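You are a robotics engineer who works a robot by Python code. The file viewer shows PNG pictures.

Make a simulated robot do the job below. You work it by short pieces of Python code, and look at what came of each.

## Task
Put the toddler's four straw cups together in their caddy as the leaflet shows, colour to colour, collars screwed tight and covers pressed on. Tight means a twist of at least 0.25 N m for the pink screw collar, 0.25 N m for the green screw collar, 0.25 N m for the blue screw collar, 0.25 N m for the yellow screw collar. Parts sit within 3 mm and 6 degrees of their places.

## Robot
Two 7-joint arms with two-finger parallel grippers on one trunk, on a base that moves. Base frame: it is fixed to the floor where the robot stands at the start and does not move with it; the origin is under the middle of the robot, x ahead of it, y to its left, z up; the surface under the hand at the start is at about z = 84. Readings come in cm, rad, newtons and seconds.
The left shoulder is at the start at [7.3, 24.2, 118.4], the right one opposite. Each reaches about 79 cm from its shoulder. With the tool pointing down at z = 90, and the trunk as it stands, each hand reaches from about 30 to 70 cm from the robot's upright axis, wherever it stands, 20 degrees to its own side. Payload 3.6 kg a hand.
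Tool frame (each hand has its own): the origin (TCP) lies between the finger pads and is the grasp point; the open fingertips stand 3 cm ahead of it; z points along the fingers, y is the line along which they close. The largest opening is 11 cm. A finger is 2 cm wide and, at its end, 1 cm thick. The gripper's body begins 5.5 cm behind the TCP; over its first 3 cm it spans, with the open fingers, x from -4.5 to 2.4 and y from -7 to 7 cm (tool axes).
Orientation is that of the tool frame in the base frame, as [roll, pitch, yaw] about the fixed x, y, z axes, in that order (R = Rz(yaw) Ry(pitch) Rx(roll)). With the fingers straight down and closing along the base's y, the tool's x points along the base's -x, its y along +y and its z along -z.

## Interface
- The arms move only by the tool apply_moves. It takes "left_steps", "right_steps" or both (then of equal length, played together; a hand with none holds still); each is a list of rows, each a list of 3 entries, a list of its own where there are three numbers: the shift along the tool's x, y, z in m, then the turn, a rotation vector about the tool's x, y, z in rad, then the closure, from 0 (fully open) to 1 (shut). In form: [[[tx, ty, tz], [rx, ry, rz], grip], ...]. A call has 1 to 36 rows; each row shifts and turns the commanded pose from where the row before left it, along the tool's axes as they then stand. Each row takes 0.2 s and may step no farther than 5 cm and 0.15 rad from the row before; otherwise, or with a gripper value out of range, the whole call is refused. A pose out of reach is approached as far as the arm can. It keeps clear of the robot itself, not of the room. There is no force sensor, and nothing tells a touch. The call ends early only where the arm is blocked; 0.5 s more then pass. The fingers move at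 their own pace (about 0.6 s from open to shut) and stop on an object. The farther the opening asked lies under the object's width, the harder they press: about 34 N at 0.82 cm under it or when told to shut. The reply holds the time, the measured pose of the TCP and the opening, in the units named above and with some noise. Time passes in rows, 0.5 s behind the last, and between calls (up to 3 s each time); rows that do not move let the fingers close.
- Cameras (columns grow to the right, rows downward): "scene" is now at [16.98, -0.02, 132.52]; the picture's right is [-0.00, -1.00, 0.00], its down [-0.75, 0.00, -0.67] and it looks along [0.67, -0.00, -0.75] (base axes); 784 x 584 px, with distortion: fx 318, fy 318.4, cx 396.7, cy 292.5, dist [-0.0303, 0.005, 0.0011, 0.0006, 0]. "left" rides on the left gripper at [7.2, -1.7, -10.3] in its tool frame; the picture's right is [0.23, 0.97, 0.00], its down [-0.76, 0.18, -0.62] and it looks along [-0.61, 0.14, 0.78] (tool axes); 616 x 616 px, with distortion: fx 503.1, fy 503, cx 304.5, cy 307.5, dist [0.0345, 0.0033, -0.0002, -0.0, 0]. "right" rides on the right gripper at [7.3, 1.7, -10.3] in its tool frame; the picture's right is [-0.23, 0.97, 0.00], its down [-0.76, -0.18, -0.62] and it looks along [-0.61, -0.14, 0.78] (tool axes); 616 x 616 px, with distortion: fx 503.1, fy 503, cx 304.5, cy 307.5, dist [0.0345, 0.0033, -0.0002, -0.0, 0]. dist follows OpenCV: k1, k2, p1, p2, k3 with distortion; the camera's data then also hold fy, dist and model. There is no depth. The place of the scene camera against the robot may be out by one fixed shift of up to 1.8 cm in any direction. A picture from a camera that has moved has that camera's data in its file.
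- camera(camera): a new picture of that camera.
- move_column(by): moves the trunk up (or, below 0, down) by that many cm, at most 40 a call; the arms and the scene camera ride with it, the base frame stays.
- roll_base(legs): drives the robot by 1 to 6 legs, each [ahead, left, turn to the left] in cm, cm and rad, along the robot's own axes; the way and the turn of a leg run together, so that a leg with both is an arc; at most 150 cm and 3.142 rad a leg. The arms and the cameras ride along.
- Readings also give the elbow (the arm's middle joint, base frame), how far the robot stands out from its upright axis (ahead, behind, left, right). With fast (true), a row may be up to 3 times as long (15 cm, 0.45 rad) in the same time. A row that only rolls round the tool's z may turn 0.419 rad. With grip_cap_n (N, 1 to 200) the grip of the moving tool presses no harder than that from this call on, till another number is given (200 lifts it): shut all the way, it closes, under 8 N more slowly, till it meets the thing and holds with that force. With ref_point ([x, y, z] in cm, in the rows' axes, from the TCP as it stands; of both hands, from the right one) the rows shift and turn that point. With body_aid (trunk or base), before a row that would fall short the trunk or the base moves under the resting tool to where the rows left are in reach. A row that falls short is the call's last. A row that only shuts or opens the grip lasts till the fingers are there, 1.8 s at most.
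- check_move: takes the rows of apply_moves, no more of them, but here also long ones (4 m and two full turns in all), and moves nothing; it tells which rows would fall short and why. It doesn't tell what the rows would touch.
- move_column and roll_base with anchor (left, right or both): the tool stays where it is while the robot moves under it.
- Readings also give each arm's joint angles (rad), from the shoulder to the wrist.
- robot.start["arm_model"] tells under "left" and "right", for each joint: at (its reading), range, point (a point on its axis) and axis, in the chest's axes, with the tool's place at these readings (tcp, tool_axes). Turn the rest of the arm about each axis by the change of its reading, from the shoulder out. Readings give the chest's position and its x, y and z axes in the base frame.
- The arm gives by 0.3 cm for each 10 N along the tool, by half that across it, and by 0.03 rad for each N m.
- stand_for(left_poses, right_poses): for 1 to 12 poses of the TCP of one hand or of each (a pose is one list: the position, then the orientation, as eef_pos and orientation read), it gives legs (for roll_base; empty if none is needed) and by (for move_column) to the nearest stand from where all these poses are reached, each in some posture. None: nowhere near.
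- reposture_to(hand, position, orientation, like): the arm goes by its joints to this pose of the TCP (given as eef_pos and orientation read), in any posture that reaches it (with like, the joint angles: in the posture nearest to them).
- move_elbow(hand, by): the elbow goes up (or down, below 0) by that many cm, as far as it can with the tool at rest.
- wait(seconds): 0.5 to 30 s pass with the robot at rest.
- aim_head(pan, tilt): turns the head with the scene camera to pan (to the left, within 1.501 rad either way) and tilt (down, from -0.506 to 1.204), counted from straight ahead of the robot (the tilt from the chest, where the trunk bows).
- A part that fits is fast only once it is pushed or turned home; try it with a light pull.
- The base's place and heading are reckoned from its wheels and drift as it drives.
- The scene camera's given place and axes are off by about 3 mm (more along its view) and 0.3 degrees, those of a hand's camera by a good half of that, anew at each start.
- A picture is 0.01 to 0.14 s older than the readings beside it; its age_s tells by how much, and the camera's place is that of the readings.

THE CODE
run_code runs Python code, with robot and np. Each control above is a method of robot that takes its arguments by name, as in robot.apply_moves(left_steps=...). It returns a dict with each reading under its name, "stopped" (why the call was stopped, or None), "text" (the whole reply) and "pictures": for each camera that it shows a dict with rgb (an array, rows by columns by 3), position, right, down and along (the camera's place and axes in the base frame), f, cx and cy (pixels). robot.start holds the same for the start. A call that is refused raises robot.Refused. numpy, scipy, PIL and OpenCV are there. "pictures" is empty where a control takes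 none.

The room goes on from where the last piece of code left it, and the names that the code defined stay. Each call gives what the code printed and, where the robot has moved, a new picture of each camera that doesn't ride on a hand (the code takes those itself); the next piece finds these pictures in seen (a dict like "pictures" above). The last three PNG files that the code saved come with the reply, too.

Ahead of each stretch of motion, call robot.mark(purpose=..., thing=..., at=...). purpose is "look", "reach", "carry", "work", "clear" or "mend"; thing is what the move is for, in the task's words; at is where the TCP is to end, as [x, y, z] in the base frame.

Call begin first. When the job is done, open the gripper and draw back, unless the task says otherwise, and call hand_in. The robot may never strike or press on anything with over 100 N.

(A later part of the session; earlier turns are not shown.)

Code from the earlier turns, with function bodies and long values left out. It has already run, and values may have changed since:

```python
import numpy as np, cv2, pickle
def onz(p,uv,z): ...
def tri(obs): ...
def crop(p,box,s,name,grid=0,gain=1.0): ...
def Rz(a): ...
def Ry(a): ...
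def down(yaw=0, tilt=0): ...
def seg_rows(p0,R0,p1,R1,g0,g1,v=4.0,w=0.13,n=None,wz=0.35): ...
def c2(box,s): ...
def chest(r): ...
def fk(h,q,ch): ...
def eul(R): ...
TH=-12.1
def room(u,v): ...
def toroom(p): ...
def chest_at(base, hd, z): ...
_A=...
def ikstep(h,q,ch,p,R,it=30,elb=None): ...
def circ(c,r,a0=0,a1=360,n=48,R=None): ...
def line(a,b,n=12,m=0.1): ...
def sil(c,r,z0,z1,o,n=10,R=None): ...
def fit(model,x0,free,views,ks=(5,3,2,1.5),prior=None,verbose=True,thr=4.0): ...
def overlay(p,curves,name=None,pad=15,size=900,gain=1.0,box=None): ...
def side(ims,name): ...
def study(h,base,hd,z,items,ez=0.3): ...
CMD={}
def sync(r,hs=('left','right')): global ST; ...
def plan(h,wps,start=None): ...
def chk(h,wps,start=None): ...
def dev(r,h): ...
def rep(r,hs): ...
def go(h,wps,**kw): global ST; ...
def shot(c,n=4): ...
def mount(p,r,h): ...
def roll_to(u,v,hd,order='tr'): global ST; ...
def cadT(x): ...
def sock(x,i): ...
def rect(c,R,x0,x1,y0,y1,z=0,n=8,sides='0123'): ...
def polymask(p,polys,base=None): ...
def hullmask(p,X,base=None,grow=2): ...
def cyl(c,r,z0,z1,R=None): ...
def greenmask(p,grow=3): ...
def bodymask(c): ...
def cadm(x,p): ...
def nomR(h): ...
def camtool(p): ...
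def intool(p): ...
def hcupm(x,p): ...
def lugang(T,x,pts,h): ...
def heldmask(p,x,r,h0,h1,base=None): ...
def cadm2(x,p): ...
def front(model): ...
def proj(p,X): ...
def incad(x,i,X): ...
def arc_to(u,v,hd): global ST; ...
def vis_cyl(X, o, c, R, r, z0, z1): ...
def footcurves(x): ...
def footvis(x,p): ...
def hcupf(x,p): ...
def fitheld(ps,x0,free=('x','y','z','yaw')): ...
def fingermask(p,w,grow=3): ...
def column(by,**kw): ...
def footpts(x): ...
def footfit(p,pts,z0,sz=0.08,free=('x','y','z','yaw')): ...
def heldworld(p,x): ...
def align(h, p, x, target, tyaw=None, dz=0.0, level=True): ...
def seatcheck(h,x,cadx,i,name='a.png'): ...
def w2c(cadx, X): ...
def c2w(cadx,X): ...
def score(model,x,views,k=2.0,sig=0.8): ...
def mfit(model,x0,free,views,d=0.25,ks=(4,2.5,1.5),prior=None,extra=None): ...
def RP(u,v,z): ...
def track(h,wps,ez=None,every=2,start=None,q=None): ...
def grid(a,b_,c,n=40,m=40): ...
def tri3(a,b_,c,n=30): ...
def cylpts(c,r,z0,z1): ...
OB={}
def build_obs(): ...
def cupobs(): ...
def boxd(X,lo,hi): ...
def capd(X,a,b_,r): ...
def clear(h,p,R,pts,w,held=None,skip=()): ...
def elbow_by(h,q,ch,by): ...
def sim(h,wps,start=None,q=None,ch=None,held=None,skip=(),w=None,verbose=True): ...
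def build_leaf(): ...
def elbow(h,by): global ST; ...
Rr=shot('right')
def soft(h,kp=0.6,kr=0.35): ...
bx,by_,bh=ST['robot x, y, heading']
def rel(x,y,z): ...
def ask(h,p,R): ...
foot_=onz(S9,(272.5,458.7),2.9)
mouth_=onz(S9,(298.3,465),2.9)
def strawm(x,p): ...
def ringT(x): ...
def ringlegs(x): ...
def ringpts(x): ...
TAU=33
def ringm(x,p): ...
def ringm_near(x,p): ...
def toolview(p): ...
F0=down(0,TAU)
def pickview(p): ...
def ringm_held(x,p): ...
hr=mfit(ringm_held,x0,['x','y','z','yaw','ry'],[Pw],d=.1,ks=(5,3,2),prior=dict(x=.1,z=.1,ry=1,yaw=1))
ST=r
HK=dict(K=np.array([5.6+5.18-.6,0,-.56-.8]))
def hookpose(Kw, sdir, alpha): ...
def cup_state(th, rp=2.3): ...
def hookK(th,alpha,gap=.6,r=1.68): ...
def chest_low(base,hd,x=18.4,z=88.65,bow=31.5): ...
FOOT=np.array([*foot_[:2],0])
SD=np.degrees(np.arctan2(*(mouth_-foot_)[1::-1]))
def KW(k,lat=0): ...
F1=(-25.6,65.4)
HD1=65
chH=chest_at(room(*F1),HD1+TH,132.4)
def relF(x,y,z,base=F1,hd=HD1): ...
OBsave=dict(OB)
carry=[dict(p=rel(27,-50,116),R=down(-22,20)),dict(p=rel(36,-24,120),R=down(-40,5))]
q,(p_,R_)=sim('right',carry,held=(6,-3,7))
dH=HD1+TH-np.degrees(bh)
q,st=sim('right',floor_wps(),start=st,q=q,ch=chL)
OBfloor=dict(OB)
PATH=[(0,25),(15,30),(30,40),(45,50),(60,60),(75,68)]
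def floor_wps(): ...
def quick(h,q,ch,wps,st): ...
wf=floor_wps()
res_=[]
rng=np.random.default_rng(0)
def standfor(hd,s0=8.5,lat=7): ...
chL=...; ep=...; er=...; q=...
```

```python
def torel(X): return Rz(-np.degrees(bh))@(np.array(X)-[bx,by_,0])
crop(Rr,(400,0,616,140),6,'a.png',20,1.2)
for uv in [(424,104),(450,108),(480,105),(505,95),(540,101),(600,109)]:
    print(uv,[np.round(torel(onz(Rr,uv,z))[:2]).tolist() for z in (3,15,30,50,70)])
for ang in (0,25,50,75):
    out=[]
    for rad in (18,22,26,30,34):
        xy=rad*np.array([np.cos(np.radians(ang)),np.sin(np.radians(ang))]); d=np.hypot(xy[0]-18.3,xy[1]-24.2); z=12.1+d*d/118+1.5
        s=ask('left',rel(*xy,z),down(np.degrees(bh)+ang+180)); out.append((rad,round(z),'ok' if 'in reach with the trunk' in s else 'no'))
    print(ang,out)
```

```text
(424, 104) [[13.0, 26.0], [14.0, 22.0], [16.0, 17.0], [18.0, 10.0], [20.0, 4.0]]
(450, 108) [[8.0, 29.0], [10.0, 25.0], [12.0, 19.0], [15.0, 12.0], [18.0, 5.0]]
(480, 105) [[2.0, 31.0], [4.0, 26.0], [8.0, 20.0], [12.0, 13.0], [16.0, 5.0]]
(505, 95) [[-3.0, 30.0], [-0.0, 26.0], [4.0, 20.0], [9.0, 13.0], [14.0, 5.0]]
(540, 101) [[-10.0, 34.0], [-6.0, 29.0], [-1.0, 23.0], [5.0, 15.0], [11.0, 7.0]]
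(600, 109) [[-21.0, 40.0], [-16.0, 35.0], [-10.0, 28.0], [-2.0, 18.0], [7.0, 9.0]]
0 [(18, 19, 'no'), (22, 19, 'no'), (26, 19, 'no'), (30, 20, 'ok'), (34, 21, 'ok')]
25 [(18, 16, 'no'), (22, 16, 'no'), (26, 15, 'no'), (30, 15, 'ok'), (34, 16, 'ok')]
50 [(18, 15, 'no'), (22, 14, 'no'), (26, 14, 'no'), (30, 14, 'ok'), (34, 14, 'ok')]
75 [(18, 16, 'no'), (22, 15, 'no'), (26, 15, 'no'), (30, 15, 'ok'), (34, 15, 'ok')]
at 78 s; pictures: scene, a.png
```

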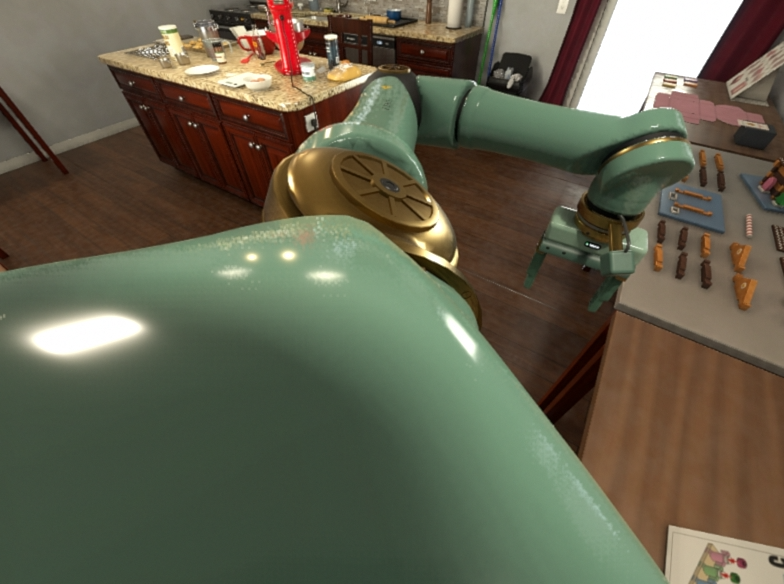

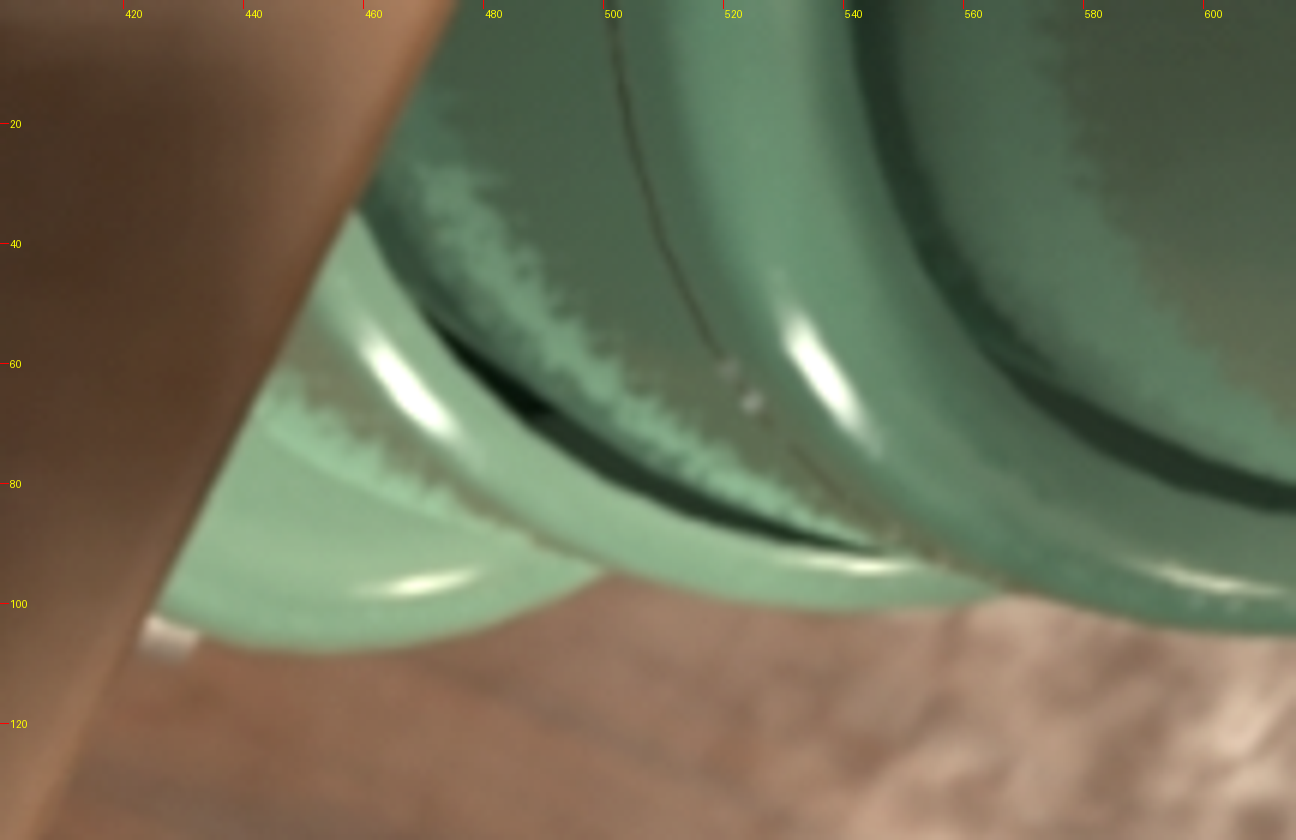

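```python
PATH=[(0,25),(15,30),(30,39),(45,48),(60,56),(72,61)]
def floor_wps():
    k0=hookK(0,25)-[0,.7]; leg=np.array([np.cos(np.radians(25)),np.sin(np.radians(25))])
    L=[(k0+5*leg+[0,3],25),(k0+5*leg,25),(k0,25)]+[(hookK(th,al),al) for th,al in PATH]+[(np.array([-1.2,13.6]),62),(np.array([0.8,18]),62)]
    out=[]
    for k,al in L: p,R=hookpose(KW(k),SD,al); out.append(dict(p=p,R=R))
    return out
wf=floor_wps()
for hd in (45,55):
  for s0_,lat in ((7.5,9),(9,10)):
    Fb=standfor(hd,s0_,lat); chL=chest_low(Fb,hd); print(hd,s0_,lat,np.round(Fb,1))
    for q3 in (-.4,-.15,.1):
        q,ep,er,pts=ikstep('right',[0,.4,q3,1.0,1.3,-.7,.9],chL,wf[0]['p'],wf[0]['R'],60)
        o=quick('right',q,chL,wf[1:],(wf[0]['p'],wf[0]['R']))
        print(f'   lim {o[0]:.2f} q6 {o[1]:.2f} err {o[2]:.1f} table {o[3]:.1f} dq {o[4]:.2f}',np.round(q,2),'->',np.round(o[5],2),np.round(toroom(pts[3])))
```

```text
45 7.5 9 [-28.8  76.2]
   lim 0.27 q6 0.61 err 0.0 table 9.5 dq 0.19 [ 0.13  0.47 -0.2   0.99  1.8  -0.85  1.14] -> [ 0.15 -0.11 -0.3   1.46  0.08 -1.38  2.64] [ 6. 58.]
   lim 0.19 q6 0.72 err 0.0 table 9.9 dq 0.15 [ 0.12  0.4  -0.06  0.99  1.7  -0.94  1.16] -> [ 0.12 -0.21 -0.19  1.46 -0.01 -1.34  2.51] [ 4. 58.]
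   lim 0.10 q6 0.82 err 0.0 table 10.2 dq 0.13 [ 0.12  0.33  0.08  0.99  1.6  -1.03  1.16] -> [ 0.11 -0.3  -0.08  1.46 -0.09 -1.28  2.38] [ 3. 59.]
45 9 10 [-28.9  74.5]
   lim 0.25 q6 0.63 err 0.0 table 9.7 dq 0.18 [ 0.15  0.46 -0.21  1.01  1.74 -0.84  1.2 ] -> [ 0.19 -0.13 -0.32  1.42  0.07 -1.4   2.66] [ 6. 56.]
   lim 0.18 q6 0.74 err 0.0 table 10.2 dq 0.15 [ 0.14  0.38 -0.07  1.01  1.64 -0.93  1.21] -> [ 0.17 -0.22 -0.2   1.42 -0.02 -1.35  2.53] [ 4. 57.]
   lim 0.09 q6 0.83 err 0.0 table 10.5 dq 0.13 [ 0.14  0.32  0.06  1.01  1.56 -1.02  1.21] -> [ 0.15 -0.31 -0.09  1.42 -0.1  -1.3   2.42] [ 3. 58.]
55 7.5 9 [-28.8  70.8]
   lim 0.22 q6 0.50 err 0.0 table 8.9 dq 0.23 [ 0.07  0.45 -0.14  0.99  1.89 -0.78  1.11] -> [ 0.19 -0.09 -0.25  1.46  0.15 -1.42  2.75] [ 7. 57.]
   lim 0.21 q6 0.63 err 0.0 table 9.5 dq 0.18 [ 0.06  0.38  0.    0.99  1.78 -0.87  1.14] -> [ 0.17 -0.2  -0.12  1.46  0.06 -1.37  2.61] [ 6. 58.]
   lim 0.10 q6 0.74 err 0.0 table 10.0 dq 0.15 [ 0.07  0.3   0.15  0.99  1.67 -0.96  1.16] -> [ 0.16 -0.3   0.01  1.46 -0.03 -1.32  2.48] [ 4. 59.]
55 9 10 [-29.  69.]
   lim 0.19 q6 0.53 err 0.0 table 9.1 dq 0.22 [ 0.09  0.45 -0.16  1.01  1.84 -0.76  1.17] -> [ 0.24 -0.1  -0.26  1.42  0.16 -1.43  2.77] [ 7. 56.]
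   lim 0.20 q6 0.65 err 0.0 table 9.8 dq 0.17 [ 0.08  0.37 -0.01  1.01  1.73 -0.86  1.2 ] -> [ 0.22 -0.2  -0.13  1.42  0.06 -1.39  2.64] [ 6. 57.]
   lim 0.10 q6 0.76 err 0.0 table 10.2 dq 0.14 [ 0.09  0.29  0.13  1.01  1.62 -0.95  1.21] -> [ 0.21 -0.3  -0.01  1.42 -0.03 -1.34  2.51] [ 4. 57.]
at 78 s; pictures: none, as the robot has not moved
```

```python
HD1=48; F1=standfor(HD1,8,9.5); print(F1)
chH=chest_at(room(*F1),HD1+TH,132.4); chL=chest_low(F1,HD1)
def relF(x,y,z,base=None,hd=None): 
    base=F1 if base is None else base; hd=HD1 if hd is None else hd
    return np.array([*room(*base),0])+Rz(hd+TH)@np.array([x,y,z])
def colsim(h,q,st,z0=132.4,z1=88.65,base=None,hd=None):
    base=F1 if base is None else base; hd=HD1 if hd is None else hd; me=0
    for s_ in np.linspace(0,1,14):
        z=z0+(z1-z0)*s_; x=np.interp(-z,[-132.4,-118.66,-92.25,-88.65],[2.0,5.48,16.6,18.4]); bow=np.interp(-z,[-132.4,-118.66,-92.25,-88.65],[3.1,8.5,28,31.5])
        q,ep,er,pts=ikstep(h,q,chest_low(base,hd,x,z,bow),st[0]+[0,0,z-z0],st[1],20); me=max(me,ep)
    print('  after column',np.round(q,2),round(me,1)); return q,(st[0]+[0,0,z1-z0],st[1])
OB.clear(); OB.update(OBsave)
carry=[dict(p=rel(24,-55,119),R=down(-12,25)),dict(p=rel(37,-26,122),R=down(5,20))]
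q,(p_,R_)=sim('right',carry,held=(11,-3,7))
dH=HD1+TH-np.degrees(bh); stR=(relF(37,-26,122),Rz(dH)@R_); qR=q
OB.clear(); OB.update(OBfloor)
for yaw_mid in (SD+70,SD+40):
    print('right rows',yaw_mid)
    q,st=sim('right',[dict(p=relF(34,-22,98),R=down(yaw_mid+20,0)),dict(p=relF(30,-24,74),R=down(yaw_mid,-15))],start=stR,q=qR,ch=chH)
    q,st=colsim('right',q,st)
    q,st=sim('right',[dict(p=wf[0]['p']+[0,0,6],R=wf[0]['R'])]+wf[:3],start=st,q=q,ch=chL)
```

```text
(np.float64(-29.07974055893357), np.float64(73.92844709247458))
[ 56.7 -11. ] 119.0 err 0.0 lim 0.20 q6min 1.07 q [ 1.67  2.14 -1.45  2.32  1.85 -1.71  1.4 ] elb [ 28. -31.] 132 cup0:held=3.3 rightwall:=5.4 yring:held=5.8
[47.9 19.5] 122.0 err 0.0 lim 0.02 q6min 1.73 q [ 1.64  1.06 -1.29  2.36  2.27 -2.29  2.48] elb [52. -9.] 133 leaf:held=0.8 rightwall:=5.9
right rows -3.839430626726326
[10.  84.5] 98.0 err 0.0 lim 0.11 q6min 1.83 q [ 0.97  0.94 -1.35  2.17  1.65 -1.83  2.12] elb [21. 58.] 120 
[ 8.8 80.2] 74.0 err 0.0 lim 0.37 q6min 1.19 q [ 0.55  0.72 -1.33  1.41  1.43 -1.19  1.68] elb [14. 58.] 110 table:wrist=2.4
  after column [ 0.62  0.91 -1.22  1.82  1.03 -1.13  1.94] 0.0
[13.2 72.3] 25.0 err 0.0 lim 0.69 q6min 0.27 q [ 0.15  0.92 -0.81  1.39  2.17 -0.34  1.16] elb [16. 52.] 68 table:elbow=-3.6
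[13.2 72.3] 19.0 err 0.0 lim 0.60 q6min 0.39 q [ 0.23  0.66 -0.68  0.99  2.26 -0.55  0.96] elb [12. 56.] 63 table:elbow=1.0
[13.2 72.3] 16.0 err 0.0 lim 0.54 q6min 0.62 q [ 0.33  0.52 -0.61  0.7   2.33 -0.69  0.81] elb [10. 60.] 60 
[11.1 76.3] 13.9 err 0.0 lim 0.50 q6min 0.67 q [ 0.42  0.39 -0.62  0.54  2.3  -0.67  0.75] elb [ 9. 65.] 58 
right rows -33.839430626726326
[10.  84.5] 98.0 err 0.0 lim 0.11 q6min 1.79 q [ 1.02  0.95 -1.41  2.17  1.64 -1.79  2.64] elb [21. 58.] 121 
[ 8.8 80.2] 74.0 err 0.0 lim 0.36 q6min 0.97 q [ 0.54  0.79 -1.38  1.47  1.35 -0.97  2.15] elb [15. 56.] 111 table:body=1.7
  after column [ 0.58  0.96 -1.23  1.84  0.88 -0.91  2.43] 0.0
[13.2 72.3] 25.0 err 0.0 lim 0.51 q6min 0.04 q [ 0.94  0.98 -2.06  1.39  1.11  0.41  2.37] elb [25. 61.] 69 table:upper=-5.3
[13.2 72.3] 19.0 err 0.0 lim 0.39 q6min 0.45 q [ 0.9   0.74 -2.18  0.99  0.97  0.59  2.59] elb [21. 65.] 64 table:upper=-5.0
[13.2 72.3] 16.0 err 0.0 lim 0.26 q6min 0.65 q [ 0.84  0.58 -2.26  0.7   0.9   0.72  2.74] elb [18. 67.] 61 table:upper=0.2
[11.1 76.3] 13.9 err 0.0 lim 0.16 q6min 0.69 q [ 0.81  0.43 -2.27  0.54  0.9   0.69  2.84] elb [14. 70.] 59 table:upper=2.7
at 78 s; pictures: none, as the robot has not moved
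```

```python
OB.clear(); OB.update(OBsave)
carry=[dict(p=rel(29,-56,117),R=down(-10,28)),dict(p=rel(41,-24,122),R=down(15,22))]
qR,(p_,R_)=sim('right',carry,held=(6,-3,7)); chk('right',carry)
stR=(relF(41,-24,122),Rz(dH)@R_); print(toroom(stR[0]))
OB.clear(); OB.update(OBfloor)
def jpath(h,q0,q1,ch,n=12):
    for s_ in np.linspace(0,1,n):
        p,R,pts,_=fk(h,q0+(q1-q0)*s_,ch); c=clear(h,p,R,pts,2,(6,-3,8))
        print('  ',np.round(toroom(p)),round(p[2]),np.round(R[:,2],1),'elb',np.round(toroom(pts[3])),round(pts[3][2]),' '.join(f'{n}:{v[1]}={v[0]:.1f}' for n,v in c.items() if v[0]<8))
hang=(relF(31,-20,76),down(SD+35,-12))
qh,ep,er,_=ikstep('right',[.1,.3,-.1,1.5,1.0,-1.2,1.6],chH,*hang,60); print(np.round(qh,2),ep)
jpath('right',qR,qh,chH)
q,st=colsim('right',qh,hang)
q,st=sim('right',[dict(p=relF(27,-28,24),R=down(SD+15,-25))]+wf,start=st,q=q,ch=chL)
```

```text
[61.1 -8.6] 117.0 err 0.0 lim 0.23 q6min 1.06 q [ 1.82  2.   -1.65  2.22  1.69 -1.66  1.39] elb [ 33. -30.] 130 cup0:held=5.1 rightwall:=5.8
[49.7 23.6] 122.0 err 0.0 lim 0.12 q6min 1.68 q [ 1.84  0.99 -1.55  2.25  2.06 -1.98  2.12] elb [52. -7.] 137 leaf:held=1.1
15 rows: every row is in reach
[16.19  88.338]
[-0.02  0.22 -0.25  1.57  0.93 -1.72  2.05] 6.871624277857223e-09
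   [17. 89.] 121 [ 0.3  0.1 -0.9] elb [23. 59.] 136 
   [16. 92.] 119 [ 0.3  0.2 -0.9] elb [23. 61.] 133 
   [16. 95.] 117 [ 0.3  0.2 -0.9] elb [23. 63.] 130 
   [15. 98.] 115 [ 0.2  0.3 -0.9] elb [22. 65.] 126 
   [ 14. 100.] 112 [ 0.2  0.3 -0.9] elb [21. 66.] 122 
   [ 14. 101.] 109 [ 0.1  0.4 -0.9] elb [19. 66.] 118 
   [ 14. 101.] 105 [ 0.1  0.4 -0.9] elb [17. 66.] 114 
   [ 13. 101.] 100 [ 0.1  0.4 -0.9] elb [13. 65.] 110 table:held=5.1
   [13. 99.] 94 [ 0.   0.4 -0.9] elb [10. 64.] 107 table:held=1.8
   [12. 95.] 88 [-0.   0.3 -1. ] elb [ 6. 62.] 104 table:held=2.6
   [10. 90.] 82 [-0.1  0.2 -1. ] elb [ 1. 60.] 102 table:held=3.8
   [ 7. 84.] 76 [-0.2  0.1 -1. ] elb [-4. 57.] 102 table:body=4.6
  after column [-0.03  0.26 -0.22  1.94  0.78 -1.58  2.02] 0.0
[ 9.8 75.3] 24.0 err 0.0 lim 0.61 q6min 1.07 q [-0.05  0.36 -0.04  1.48  1.21 -1.07  1.59] elb [ 1. 55.] 62 table:body=5.4
[13.2 72.3] 19.0 err 0.0 lim 0.73 q6min 0.99 q [ 0.12  0.32  0.08  0.99  1.61 -1.    1.18] elb [ 3. 59.] 60 
[13.2 72.3] 16.0 err 0.0 lim 0.66 q6min 0.99 q [ 0.27  0.29  0.11  0.7   1.66 -0.99  0.97] elb [ 5. 62.] 58 
[11.1 76.3] 13.9 err 0.0 lim 0.50 q6min 0.90 q [ 0.38  0.21  0.09  0.54  1.63 -0.9   0.87] elb [ 6. 66.] 57 
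[11.1 76.3] 14.6 err 0.0 lim 0.62 q6min 0.90 q [ 0.32  0.22  0.07  0.65  1.6  -0.9   0.96] elb [ 5. 65.] 57 
[ 9.9 78.4] 16.9 err 0.0 lim 0.63 q6min 0.81 q [ 0.17  0.24 -0.06  1.03  1.3  -0.81  1.4 ] elb [ 2. 61.] 58 
[ 8.2 81.6] 18.3 err 0.0 lim 0.56 q6min 0.79 q [ 0.12  0.16 -0.1   1.25  0.8  -0.85  1.88] elb [-1. 62.] 58 
[ 6.3 85.2] 19.1 err 0.0 lim 0.40 q6min 0.89 q [ 0.14 -0.   -0.08  1.32  0.41 -0.99  2.16] elb [-5. 66.] 58 
[ 4.4 88.8] 19.2 err 0.0 lim 0.25 q6min 1.02 q [ 0.2  -0.15 -0.09  1.26  0.1  -1.08  2.35] elb [-7. 70.] 58 
[ 2.9 91.5] 18.7 err 0.0 lim 0.17 q6min 1.09 q [ 0.28 -0.23 -0.1   1.13 -0.1  -1.1   2.5 ] elb [-7. 74.] 58 
[ 2.3 92.6] 19.6 err 0.0 lim 0.13 q6min 1.15 q [ 0.28 -0.27 -0.1   1.15 -0.13 -1.15  2.53] elb [-7. 75.] 58 
[ 3.3 90.8] 24.0 err 0.0 lim 0.12 q6min 1.19 q [ 0.15 -0.28 -0.08  1.45 -0.05 -1.32  2.45] elb [-10.  72.] 59
at 78 s; pictures: scene
```

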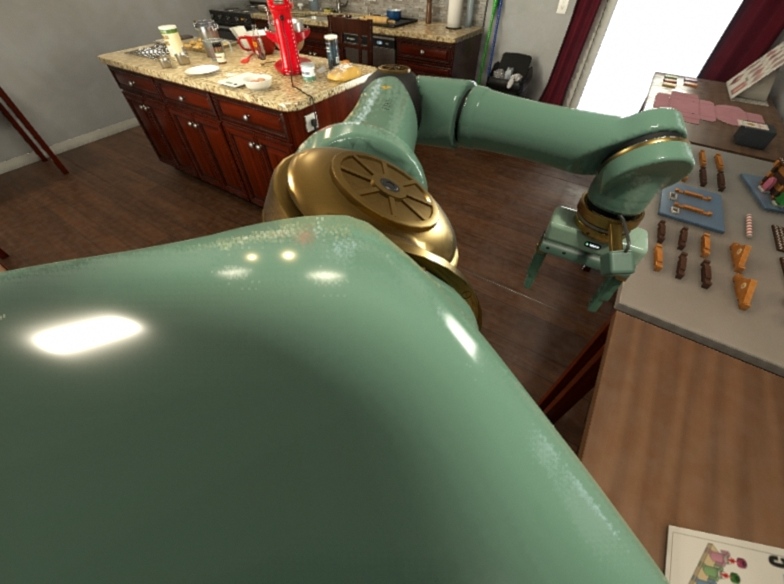

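```python
OB.clear(); OB.update(OBsave)
robot.mark(purpose='mend',thing='fallen blue cup',at=wf[2]['p'].tolist())
go('right',carry); soft('right')
print(ST['right_gripper_width'])
if 1.5<ST['right_gripper_width']<2.0:
    r=arc_to(-44,74,HD1)
    r=robot.aim_head(pan=-0.55,tilt=1.05); ST=r
    print(r['text'])
    S11=shot('scene')
```

```text
t 81.8 stopped None chest [7.63, 15.3, 132.44]
  right [53.5, 12.66, 122.14] dev [-0.011 -0.04   0.14 ] [ 0.003 -0.005 -0.003] w 1.75 q [1.84, 0.997, -1.546, 2.251, 2.054, -1.981, 2.122] elb [52. -7.] 136.49
1.75
[[7.040707920981036, 74.65722933956803, 0.1365732014659643]]
None [-27.47, 81.73, 0.624] room [-43.992  74.156] 47.85256641616337
t 86.9 stopped None chest [-25.82, 82.78, 132.42]
  left [-22.35, 132.71, 111.54] dev [0. 0. 0.] [0. 0. 0.] w 8.53 q [1.138, 1.449, -1.117, 2.166, -2.262, 1.93, -2.114] elb [-78. 118.] 130.98
  right [20.12, 86.26, 122.05] dev [0. 0. 0.] [0. 0. 0.] w 1.75 q [1.838, 0.997, -1.546, 2.251, 2.053, -1.979, 2.122] elb [ 8. 58.] 136.45
time_s: 89.2
left_eef_pos: [-22.29, 132.65, 111.52]
left_orientation: [3.135, 0.001, -1.567]
left_gripper_width: 8.53
left_joint angles: [1.138, 1.449, -1.117, 2.166, -2.262, 1.93, -2.114]
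left_elbow: [-50.96, 132.05, 130.98]
right_eef_pos: [20.14, 86.33, 122.12]
right_orientation: [3.139, 0.389, -2.75]
right_gripper_width: 1.75
right_joint angles: [1.838, 0.997, -1.546, 2.251, 2.053, -1.979, 2.122]
right_elbow: [19.67, 55.03, 136.42]
trunk travel left (down, up): [-43.8, 32.5]
robot x, y, heading: [-27.46, 81.72, 0.624]
stands out: [43.6, 32.3, 61.6, 55.0]
chest position: [-25.75, 82.61, 132.33]
chest axes: [[0.8105, 0.5833, -0.0528], [-0.5841, 0.8117, -0.0001], [0.0428, 0.0309, 0.9986]]
head pan, tilt: [-0.55, 1.051]
at 89 s; pictures: scene
```

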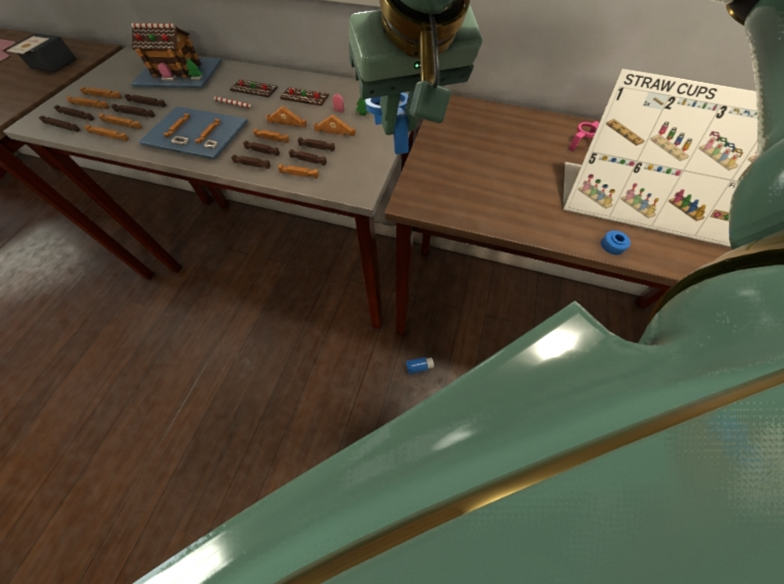

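```python
def setrel():
    global bx,by_,bh
    bx,by_,bh=ST['robot x, y, heading']
setrel(); HD=np.degrees(bh)
f_=onz(S11,(406,367.5),2.9); m_=onz(S11,(433,363),2.9); print(toroom(f_),toroom(m_),np.degrees(np.arctan2(*(m_-f_)[1::-1])))
print('legs',toroom(onz(S11,(401,335),0)),toroom(onz(S11,(377,328),0)),'table corner',toroom(onz(S11,(386,214),84.2)),toroom(onz(S11,(370,211),84.2)))
OB.clear(); OB.update(OBfloor); ch=chest(ST)
hangR=(rel(32,-22,77),down(SD+30,-12)); qhR,ep,er,_=ikstep('right',[.0,.3,-.35,1.5,1.0,-1.5,1.9],ch,*hangR,60); print(np.round(qhR,2),ep)
jpath('right',np.array(ST['right_joint angles']),qhR,ch,8)
hangL=(rel(33,26,78),down(HD-85,15))
for seed in ([.0,.3,-.35,1.5,1.0,-1.5,0],[.0,.3,-.35,1.5,-2,1.5,-2],[.0,.3,-.35,1.5,2,-1.5,0]):
    qhL,ep,er,_=ikstep('left',seed,ch,*hangL,80); print(np.round(qhL,2),ep,er)
qhL,ep,er,_=ikstep('left',[.0,.3,-.35,1.5,1.0,-1.5,0],ch,*hangL,80)
jpath('left',np.array(ST['left_joint angles']),qhL,ch,8)
q,st=colsim('left',qhL,hangL,base=tuple(toroom([bx,by_])),hd=HD-TH)
chl=chest_low(tuple(toroom([bx,by_])),HD-TH)
for yw in (-90,-45,0,45,90):
    print(yw); sim('left',[dict(p=rel(24,32,22),R=down(HD+yw,0)),dict(p=rel(22,31,12.1))],start=st,q=q,ch=chl)
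```

```text
[ 6.173 85.179] [11.574 74.004] -76.3024069920266
legs [21.607 91.818] [ 21.813 104.023] table corner [18.934 96.554] [ 18.759 100.694]
[ 0.01  0.31 -0.3   1.56  1.02 -1.7   2.17] 9.299361217566499e-10
   [ 2. 88.] 122 [ 0.3  0.1 -0.9] elb [ 8. 58.] 136 
   [ 1. 93.] 119 [ 0.3  0.2 -0.9] elb [ 8. 61.] 132 
   [ 0. 97.] 115 [ 0.2  0.3 -0.9] elb [ 7. 64.] 126 
   [ 0. 99.] 110 [ 0.2  0.3 -0.9] elb [ 5. 65.] 120 
   [ -0. 100.] 104 [ 0.1  0.4 -0.9] elb [ 2. 64.] 114 
   [-1. 97.] 96 [ 0.   0.3 -0.9] elb [-3. 63.] 108 
   [-2. 92.] 86 [-0.   0.3 -1. ] elb [-9. 60.] 104 
   [-6. 83.] 77 [-0.1  0.1 -1. ] elb [-16.  56.] 102 
[ 0.05  0.56 -0.42  1.57  1.19 -1.48 -0.76] 2.049411717067429e-08 7.792703547891046e-10
[ 0.02  0.51 -0.35  1.57 -2.86  1.52  1.47] 0.0014968040106662392 8.223334915095622e-05
[ 0.03  0.53 -0.39  1.57  1.18 -1.5  -0.77] 6.311363032370887e-09 1.167833978765742e-10
   [-50. 125.] 111 [-0.  0. -1.] elb [-78. 118.] 130 
   [-39. 120.] 111 [ 0.3 -0.4 -0.9] elb [-75. 120.] 127 
   [-30. 118.] 114 [ 0.6 -0.6 -0.5] elb [-73. 120.] 124 
   [-24. 122.] 117 [ 0.9 -0.4 -0.1] elb [-71. 119.] 120 
   [-24. 130.] 114 [ 1.  0. -0.] elb [-70. 117.] 115 
   [-27. 135.] 102 [ 0.9  0.4 -0.3] elb [-69. 114.] 111 
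   [-34. 129.] 87 [ 0.5  0.3 -0.8] elb [-69. 110.] 108 
   [-41. 116.] 78 [ 0.2 -0.2 -1. ] elb [-69. 105.] 105 
  after column [-0.02  0.63 -0.27  1.98  0.98 -1.31 -0.74] 0.0
-90
[-51.6 113.4] 22.0 err 0.0 lim 0.56 q6min 0.93 q [-0.05  0.5  -0.34  1.52  0.51 -0.93 -0.94] elb [-68. 105.] 63 
[-52.2 111.3] 12.1 err 0.0 lim 0.73 q6min 0.49 q [ 0.22  0.33 -0.49  0.86  0.42 -0.49 -1.14] elb [-60. 106.] 58 
-45
[-51.6 113.4] 22.0 err 0.0 lim 0.56 q6min 0.99 q [-0.1   0.31 -0.1   1.52  0.51 -0.99 -0.42] elb [-66. 100.] 62 
[-52.2 111.3] 12.1 err 0.0 lim 0.63 q6min 0.53 q [ 0.18  0.23 -0.23  0.86  0.42 -0.53 -0.61] elb [-59. 103.] 58 
0
[-51.6 113.4] 22.0 err 0.0 lim 0.49 q6min 1.05 q [-0.1   0.09  0.15  1.52  0.49 -1.05  0.09] elb [-62.  95.] 61 
[-52.2 111.3] 12.1 err 0.0 lim 0.49 q6min 0.57 q [ 0.17  0.11  0.05  0.86  0.4  -0.57 -0.08] elb [-57. 101.] 58 
45
[-51.6 113.4] 22.0 err 0.0 lim 0.27 q6min 1.11 q [-0.03 -0.13  0.41  1.52  0.45 -1.11  0.58] elb [-56.  92.] 60 
[-52.2 111.3] 12.1 err 0.0 lim 0.28 q6min 0.61 q [ 0.19 -0.01  0.34  0.86  0.36 -0.61  0.44] elb [-54.  99.] 57 
90
[-51.6 113.4] 22.0 err 0.0 lim 0.08 q6min 1.14 q [ 0.09 -0.32  0.69  1.52  0.39 -1.14  1.09] elb [-50.  91.] 60 
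[-52.2 111.3] 12.1 err 0.0 lim 0.10 q6min 0.64 q [ 0.25 -0.13  0.64  0.86  0.31 -0.64  0.97] elb [-51.  99.] 57
at 89 s; pictures: none, as the robot has not moved
```

```python
def repost(h,p,R,like):
    global ST
    r=robot.reposture_to(hand=h,position=list(map(float,p)),orientation=eul(R),like=list(map(float,like))); ST=r; CMD[h]=(np.array(p,float),R); rep(r,(h,)); return r
repost('right',*hangR,qhR)
repost('left',*hangL,qhL)
r=column(-40)
if not r['stopped']:
    r=column(ST['trunk travel left (down, up)'][0])
print(r['text'])
S12=shot('scene'); Lk=shot('left'); Rx1=shot('right')
side([crop(Lk,(0,0,616,440),1.4,None,50,1.2),crop(Rx1,(0,0,616,440),1.4,None,50,1.2)],'a.png')
```

```text
t 92.6 stopped None chest [-25.76, 82.61, 132.31]
  right [11.39, 82.58, 77.01] dev [0.026 0.017 0.01 ] [-0.002  0.     0.002] w 1.75 q [0.01, 0.309, -0.3, 1.566, 1.014, -1.705, 2.164] elb [-16.  56.] 102.36
t 98.2 stopped None chest [-25.75, 82.61, 132.3]
  left [-15.89, 122.05, 78.03] dev [-0.02  -0.052  0.03 ] [ 0.    -0.002 -0.004] w 8.53 q [0.044, 0.562, -0.428, 1.58, 1.189, -1.468, -0.757] elb [-69. 106.] 105.42
None [-13.75, 91.42, 92.55]
t 103.6 stopped None chest [-13.75, 91.42, 92.55]
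  left [-15.73, 122.21, 38.07] dev [0. 0. 0.] [0. 0. 0.] w 8.53 q [0.169, 0.922, -0.665, 1.953, 0.963, -1.072, -0.506] elb [-70. 117.] 71.46
  right [11.44, 82.49, 37.03] dev [0. 0. 0.] [0. 0. 0.] w 1.75 q [-0.045, 0.265, -0.157, 1.943, 0.853, -1.644, 2.082] elb [-16.  57.] 63.97
None [-12.1, 92.6, 88.7]
t 104.7 stopped None chest [-12.1, 92.6, 88.7]
  left [-15.82, 122.15, 34.24] dev [0. 0. 0.] [0. 0. 0.] w 8.53 q [0.305, 1.019, -0.852, 1.986, 0.871, -0.956, -0.382] elb [-68. 121.] 69.77
  right [11.47, 82.57, 33.22] dev [0. 0. 0.] [0. 0. 0.] w 1.75 q [-0.059, 0.098, -0.024, 1.977, 0.787, -1.686, 1.922] elb [-20.  60.] 60.48
time_s: 104.7
left_eef_pos: [-15.82, 122.15, 34.24]
left_orientation: [3.141, 0.261, 2.278]
left_gripper_width: 8.53
left_joint angles: [0.305, 1.019, -0.852, 1.986, 0.871, -0.956, -0.382]
left_elbow: [-41.43, 132.35, 69.77]
right_eef_pos: [11.47, 82.57, 33.22]
right_orientation: [-3.138, -0.208, 2.378]
right_gripper_width: 1.75
right_joint angles: [-0.059, 0.098, -0.024, 1.977, 0.787, -1.686, 1.922]
right_elbow: [-7.28, 62.57, 60.48]
trunk travel left (down, up): [0.0, 76.3]
robot x, y, heading: [-27.46, 81.72, 0.624]
stands out: [38.8, 32.3, 57.3, 32.1]
chest position: [-12.1, 92.6, 88.7]
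chest axes: [[0.6947, 0.4999, -0.5172], [-0.5841, 0.8117, 0.0], [0.4197, 0.3021, 0.8559]]
head pan, tilt: [-0.55, 1.051]
at 105 s; pictures: scene, a.png
```

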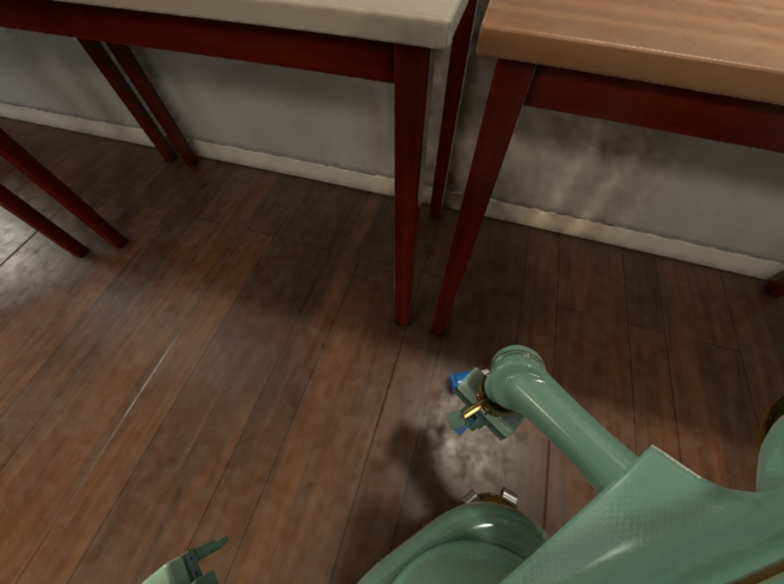

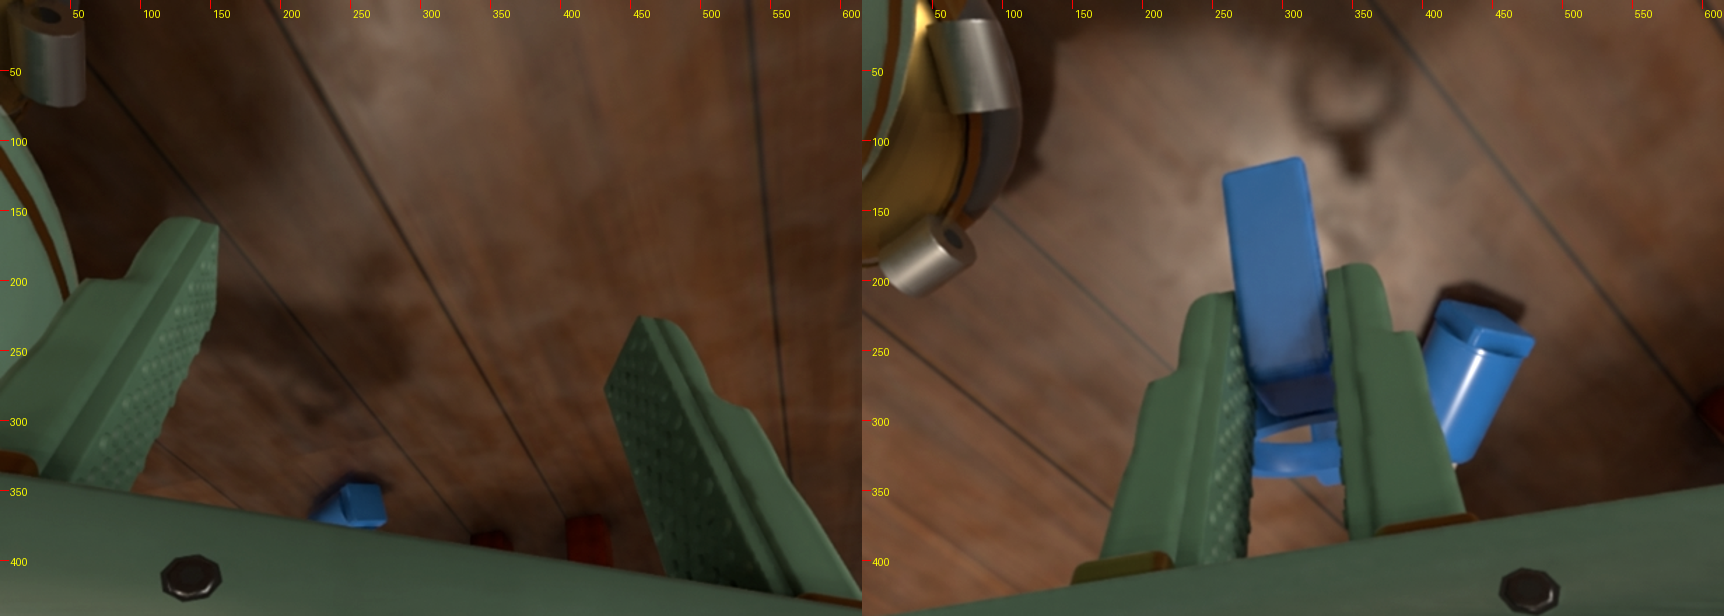

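```python
def lieT(x):
    # cup frame: z from foot to mouth; dir = heading of that axis, th = its rise, roll about it
    R=Rz(x['dir'])@Ry(90-x.get('th',0))@Rz(x['roll']); return np.array([x['x'],x['y'],x['z']]),R
def liem(x,p):
    c,R=lieT(x); o=p['position']; a,b_=2.315,2.0; f=lambda *v:c+R@np.array(v); out=[]
    parts=p.get('parts','fsnm')
    if 'f' in parts:
        for k in range(4):
            Q=Rz(90*k); out.append(line(f(*(Q@[a,-b_,0])),f(*(Q@[a,b_,0])),8))
    if 's' in parts: out+=sil(c,2.88,1.3,8.3,o,12,R=R)
    if 'n' in parts: out+=sil(c,2.2,9.3,11.3,o,5,R=R)
    if 'm' in parts: out+=[circ(f(0,0,11.4),2.2,R=R,n=24)]
    if 'i' in parts: out+=[circ(f(0,0,11.4),1.88,R=R,n=24)]
    return out
side([crop(Rx1,(380,190,500,350),6,None,20,1.2),crop(Lk,(205,325,295,390),9,None,10,1.6)],'a.png')
for uv in [(80,50),(45,185),(113,100)]:
    print(uv,[np.round(torel(onz(Rx1,uv,z))[:2]).tolist() for z in (0,5,10,15,20)])
print('wheel',torel(tri([(S12,(510,497)),(Rx1,(45,185))])[0]),torel(tri([(S12,(471,497)),(Rx1,(80,50))])[0]))
Px=pickview(Rx1); Px['mask']=bodymask('right')
hr2=mfit(ringm_held,hr,['x','y','z','yaw','ry'],[Px],d=.1,ks=(8,4,2),prior=dict(x=.1,z=.2,ry=3,yaw=1),extra=[{},{'ry':2,'z':-.17},{'ry':4,'z':-.35}])
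overlay(Px,ringm_held(hr2,Px),'b.png',size=900)
```

```text
(80, 50) [[12.0, -16.0], [15.0, -16.0], [17.0, -16.0], [19.0, -16.0], [21.0, -16.0]]
(45, 185) [[6.0, -27.0], [9.0, -25.0], [12.0, -24.0], [15.0, -23.0], [18.0, -22.0]]
(113, 100) [[14.0, -20.0], [16.0, -19.0], [18.0, -19.0], [20.0, -19.0], [22.0, -18.0]]
wheel [ 12.502 -24.303  10.538] [ 17.683 -16.273  12.049]
x=5.707(±0.02) y=-0.254(±0.01) z=-0.745(±0.01) yaw=-3.425(±0.12) ry=2.746(±0.14) | n=61 med=0.22 in=0.89
at 105 s; pictures: a.png, b.png
```

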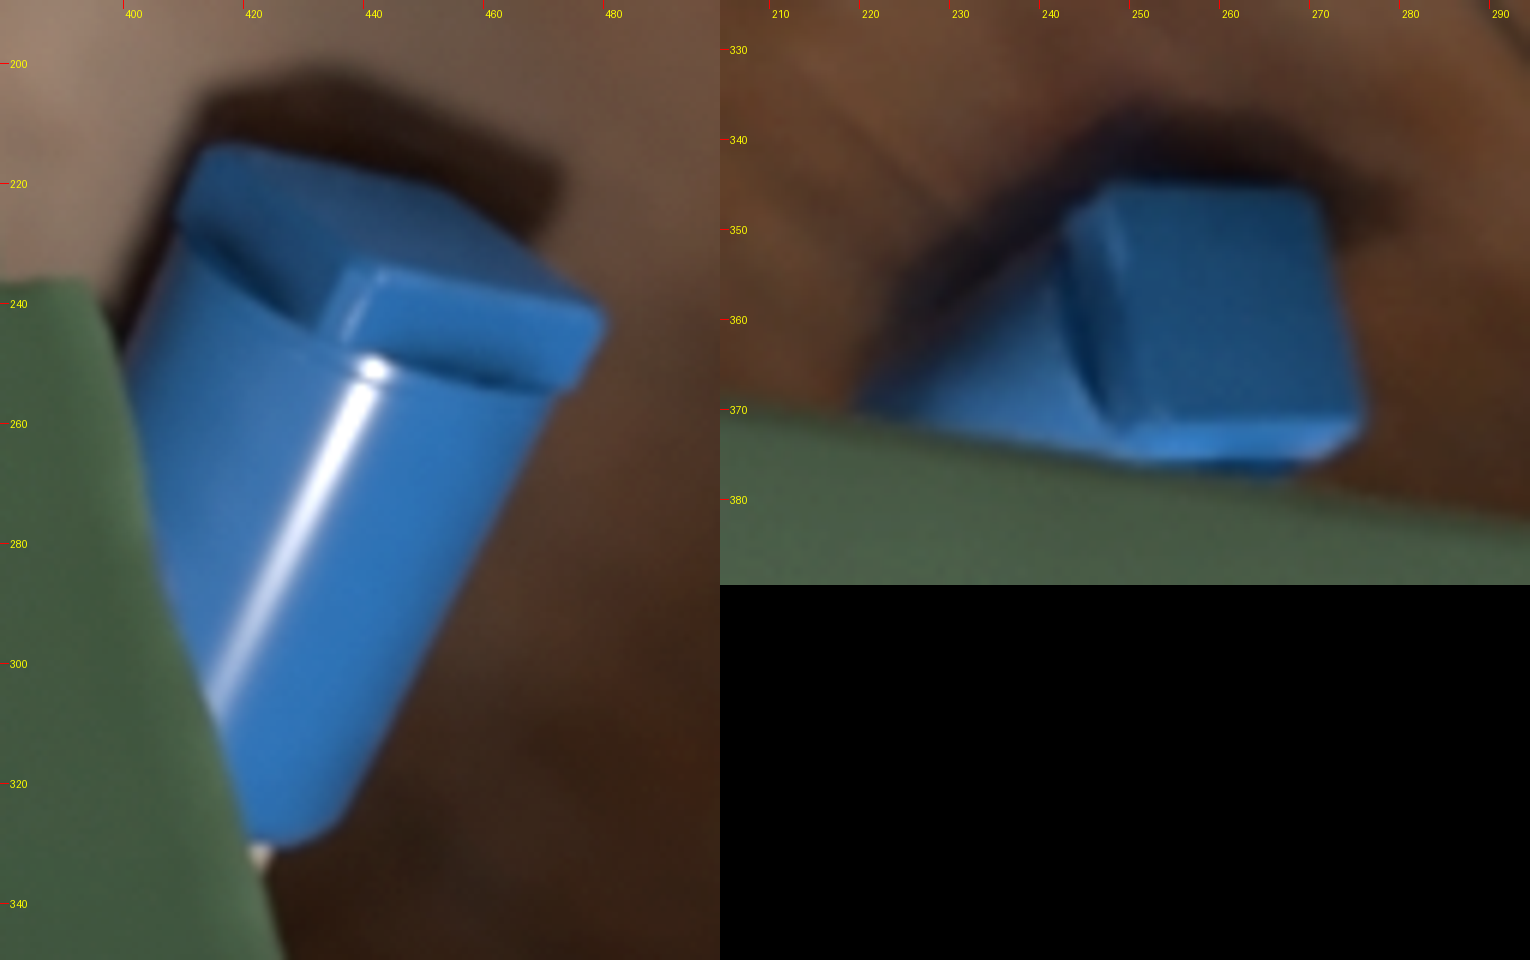

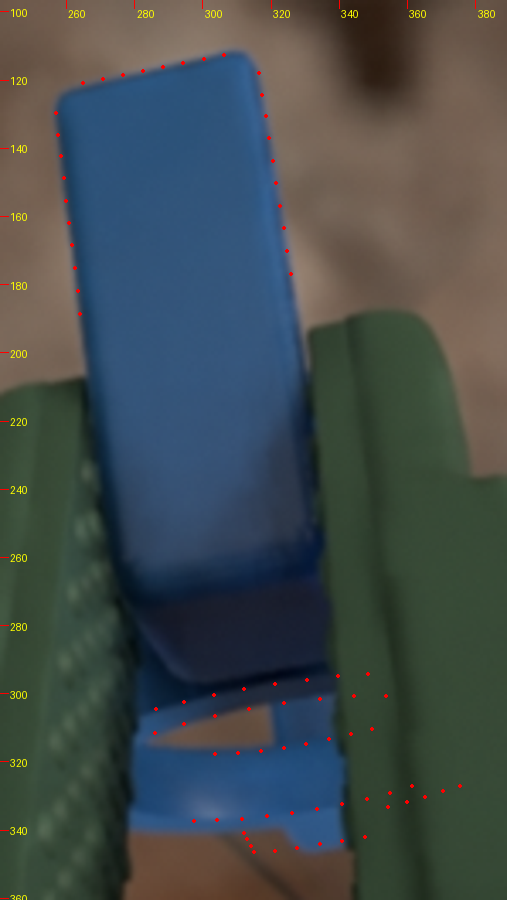

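```python
hr2=fit(ringm_held,dict(hr,ry=2.7,z=-.77),['x','z','ry'],[Px],ks=(4,2),prior=dict(x=.1))
cf=c2((380,190),6); cl=c2((205-720/9,325),9)
Rx1['mask']=fingermask(Rx1,1.75); Rx1['parts']='fs'; Lk['mask']=bodymask('left'); Lk['parts']='f'
cr=np.array([cf(225,142),cf(445,188),cf(606,318),cf(365,262)]); 
fc=tri([(Rx1,cr.mean(0)),(Lk,(260.5,358))]); print(fc,toroom(fc[0]))
lie=mfit(liem,dict(x=fc[0][0],y=fc[0][1],z=2.9,dir=-75,roll=20),['x','y','z','dir','roll'],[Rx1,Lk],d=.2,ks=(5,3,2),extra=[{'roll':-20},{'roll':0},{'roll':20},{'roll':-40}])
side([overlay(Rx1,liem(lie,dict(Rx1,parts='fsnm')),size=800,gain=1.2),overlay(Lk,liem(lie,dict(Lk,parts='fsnm')),size=700,gain=1.6),overlay(S11,liem(lie,S11),size=500)],'a.png')
print(toroom([lie['x'],lie['y']]))
```

```text
x=5.753(±0.02) z=-0.763(±0.01) ry=2.493(±0.17) | n=55 med=0.22 in=0.91
(array([24.21 , 81.595,  2.891]), [[-2.1, 0.0], [1.0, 0.4]]) [ 6.568 84.857]
x=24.138(±0.03) y=81.720(±0.02) z=3.139(±0.04) dir=-73.565(±0.45) roll=-22.167(±1.24) | n=55 med=0.26 in=0.96
[ 6.472 84.964]
at 105 s; pictures: a.png
```

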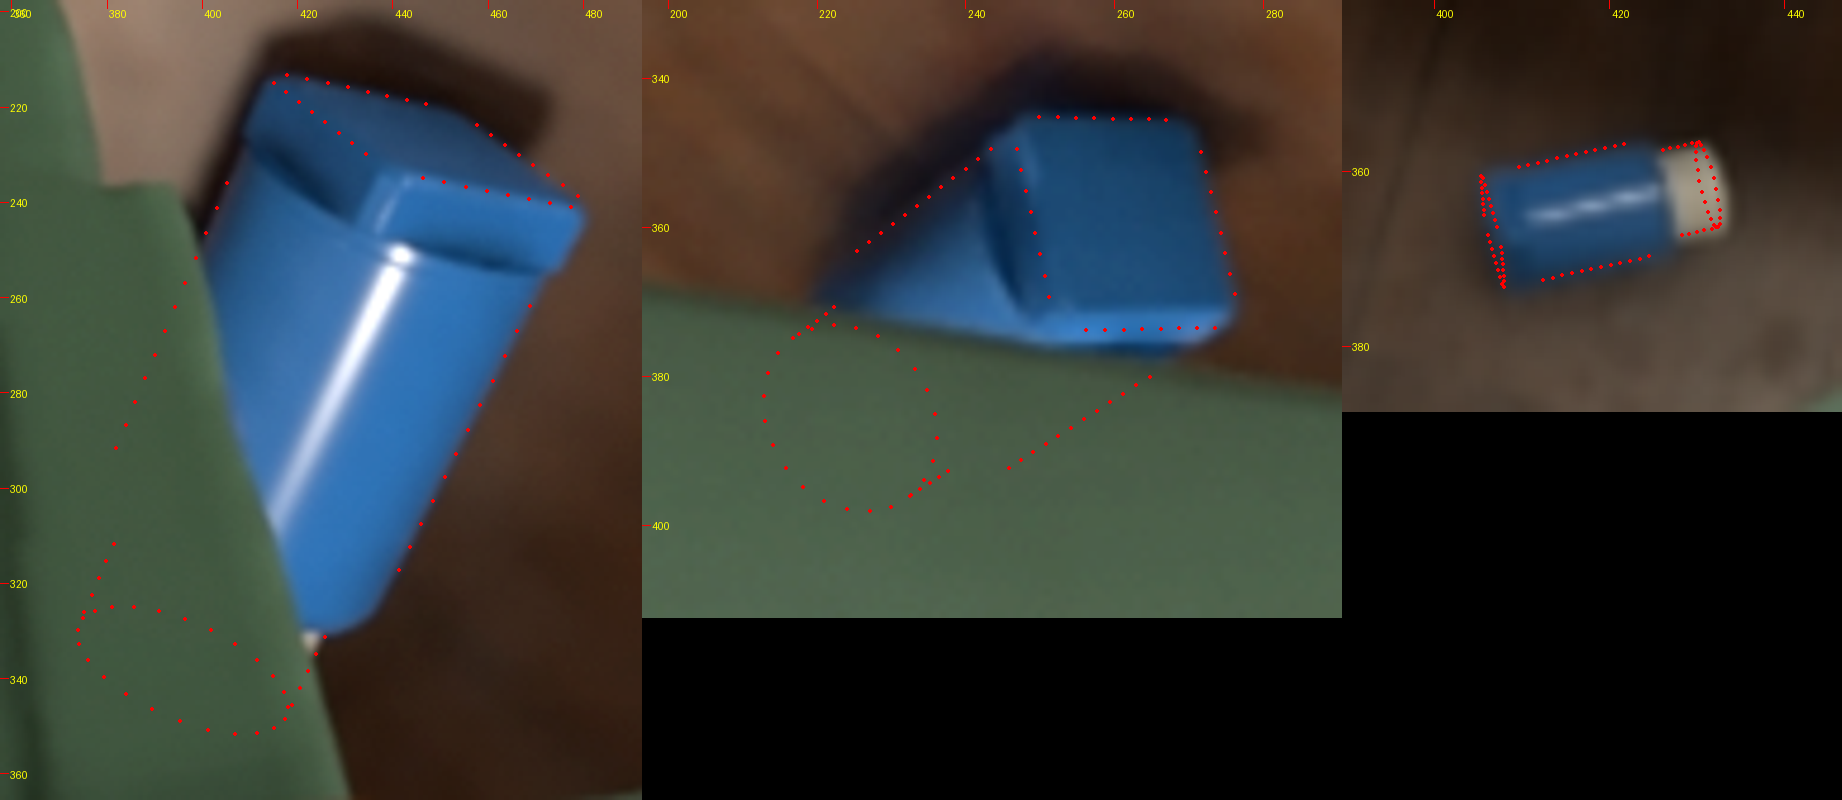

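```python
FOOT=np.array([lie['x'],lie['y'],0.2]); SD=lie['dir']
nad=toroom(KW((8,0),-9.5)); F1=tuple(nad-(Rz(HD1)@[20.45,-24.2,0])[:2]); print(F1)
r=arc_to(*F1,HD1); setrel()
S13=shot('scene'); Lk=shot('left'); Rx2=shot('right')
side([crop(Lk,(0,0,616,440),1.4,None,50,1.4),crop(Rx2,(0,0,616,440),1.4,None,50,1.2)],'a.png')
```

```text
(np.float64(-29.720416499701642), np.float64(74.39310462354044))
[[9.7368227755538, -10.420594938091808, 0.002573201465964292]]
None [-13.08, 78.53, 0.628] room [-29.251  74.044] 48.0817495342157
t 106.5 stopped None chest [1.78, 89.78, 88.59]
  left [-1.9, 119.5, 34.24] dev [0. 0. 0.] [0. 0. 0.] w 8.53 q [0.305, 1.018, -0.852, 1.984, 0.873, -0.958, -0.384] elb [-54. 121.] 69.58
  right [25.38, 79.84, 33.25] dev [0. 0. 0.] [0. 0. 0.] w 1.75 q [-0.063, 0.101, -0.023, 1.977, 0.792, -1.676, 1.915] elb [-6. 60.] 60.54
at 106 s; pictures: scene, a.png
```

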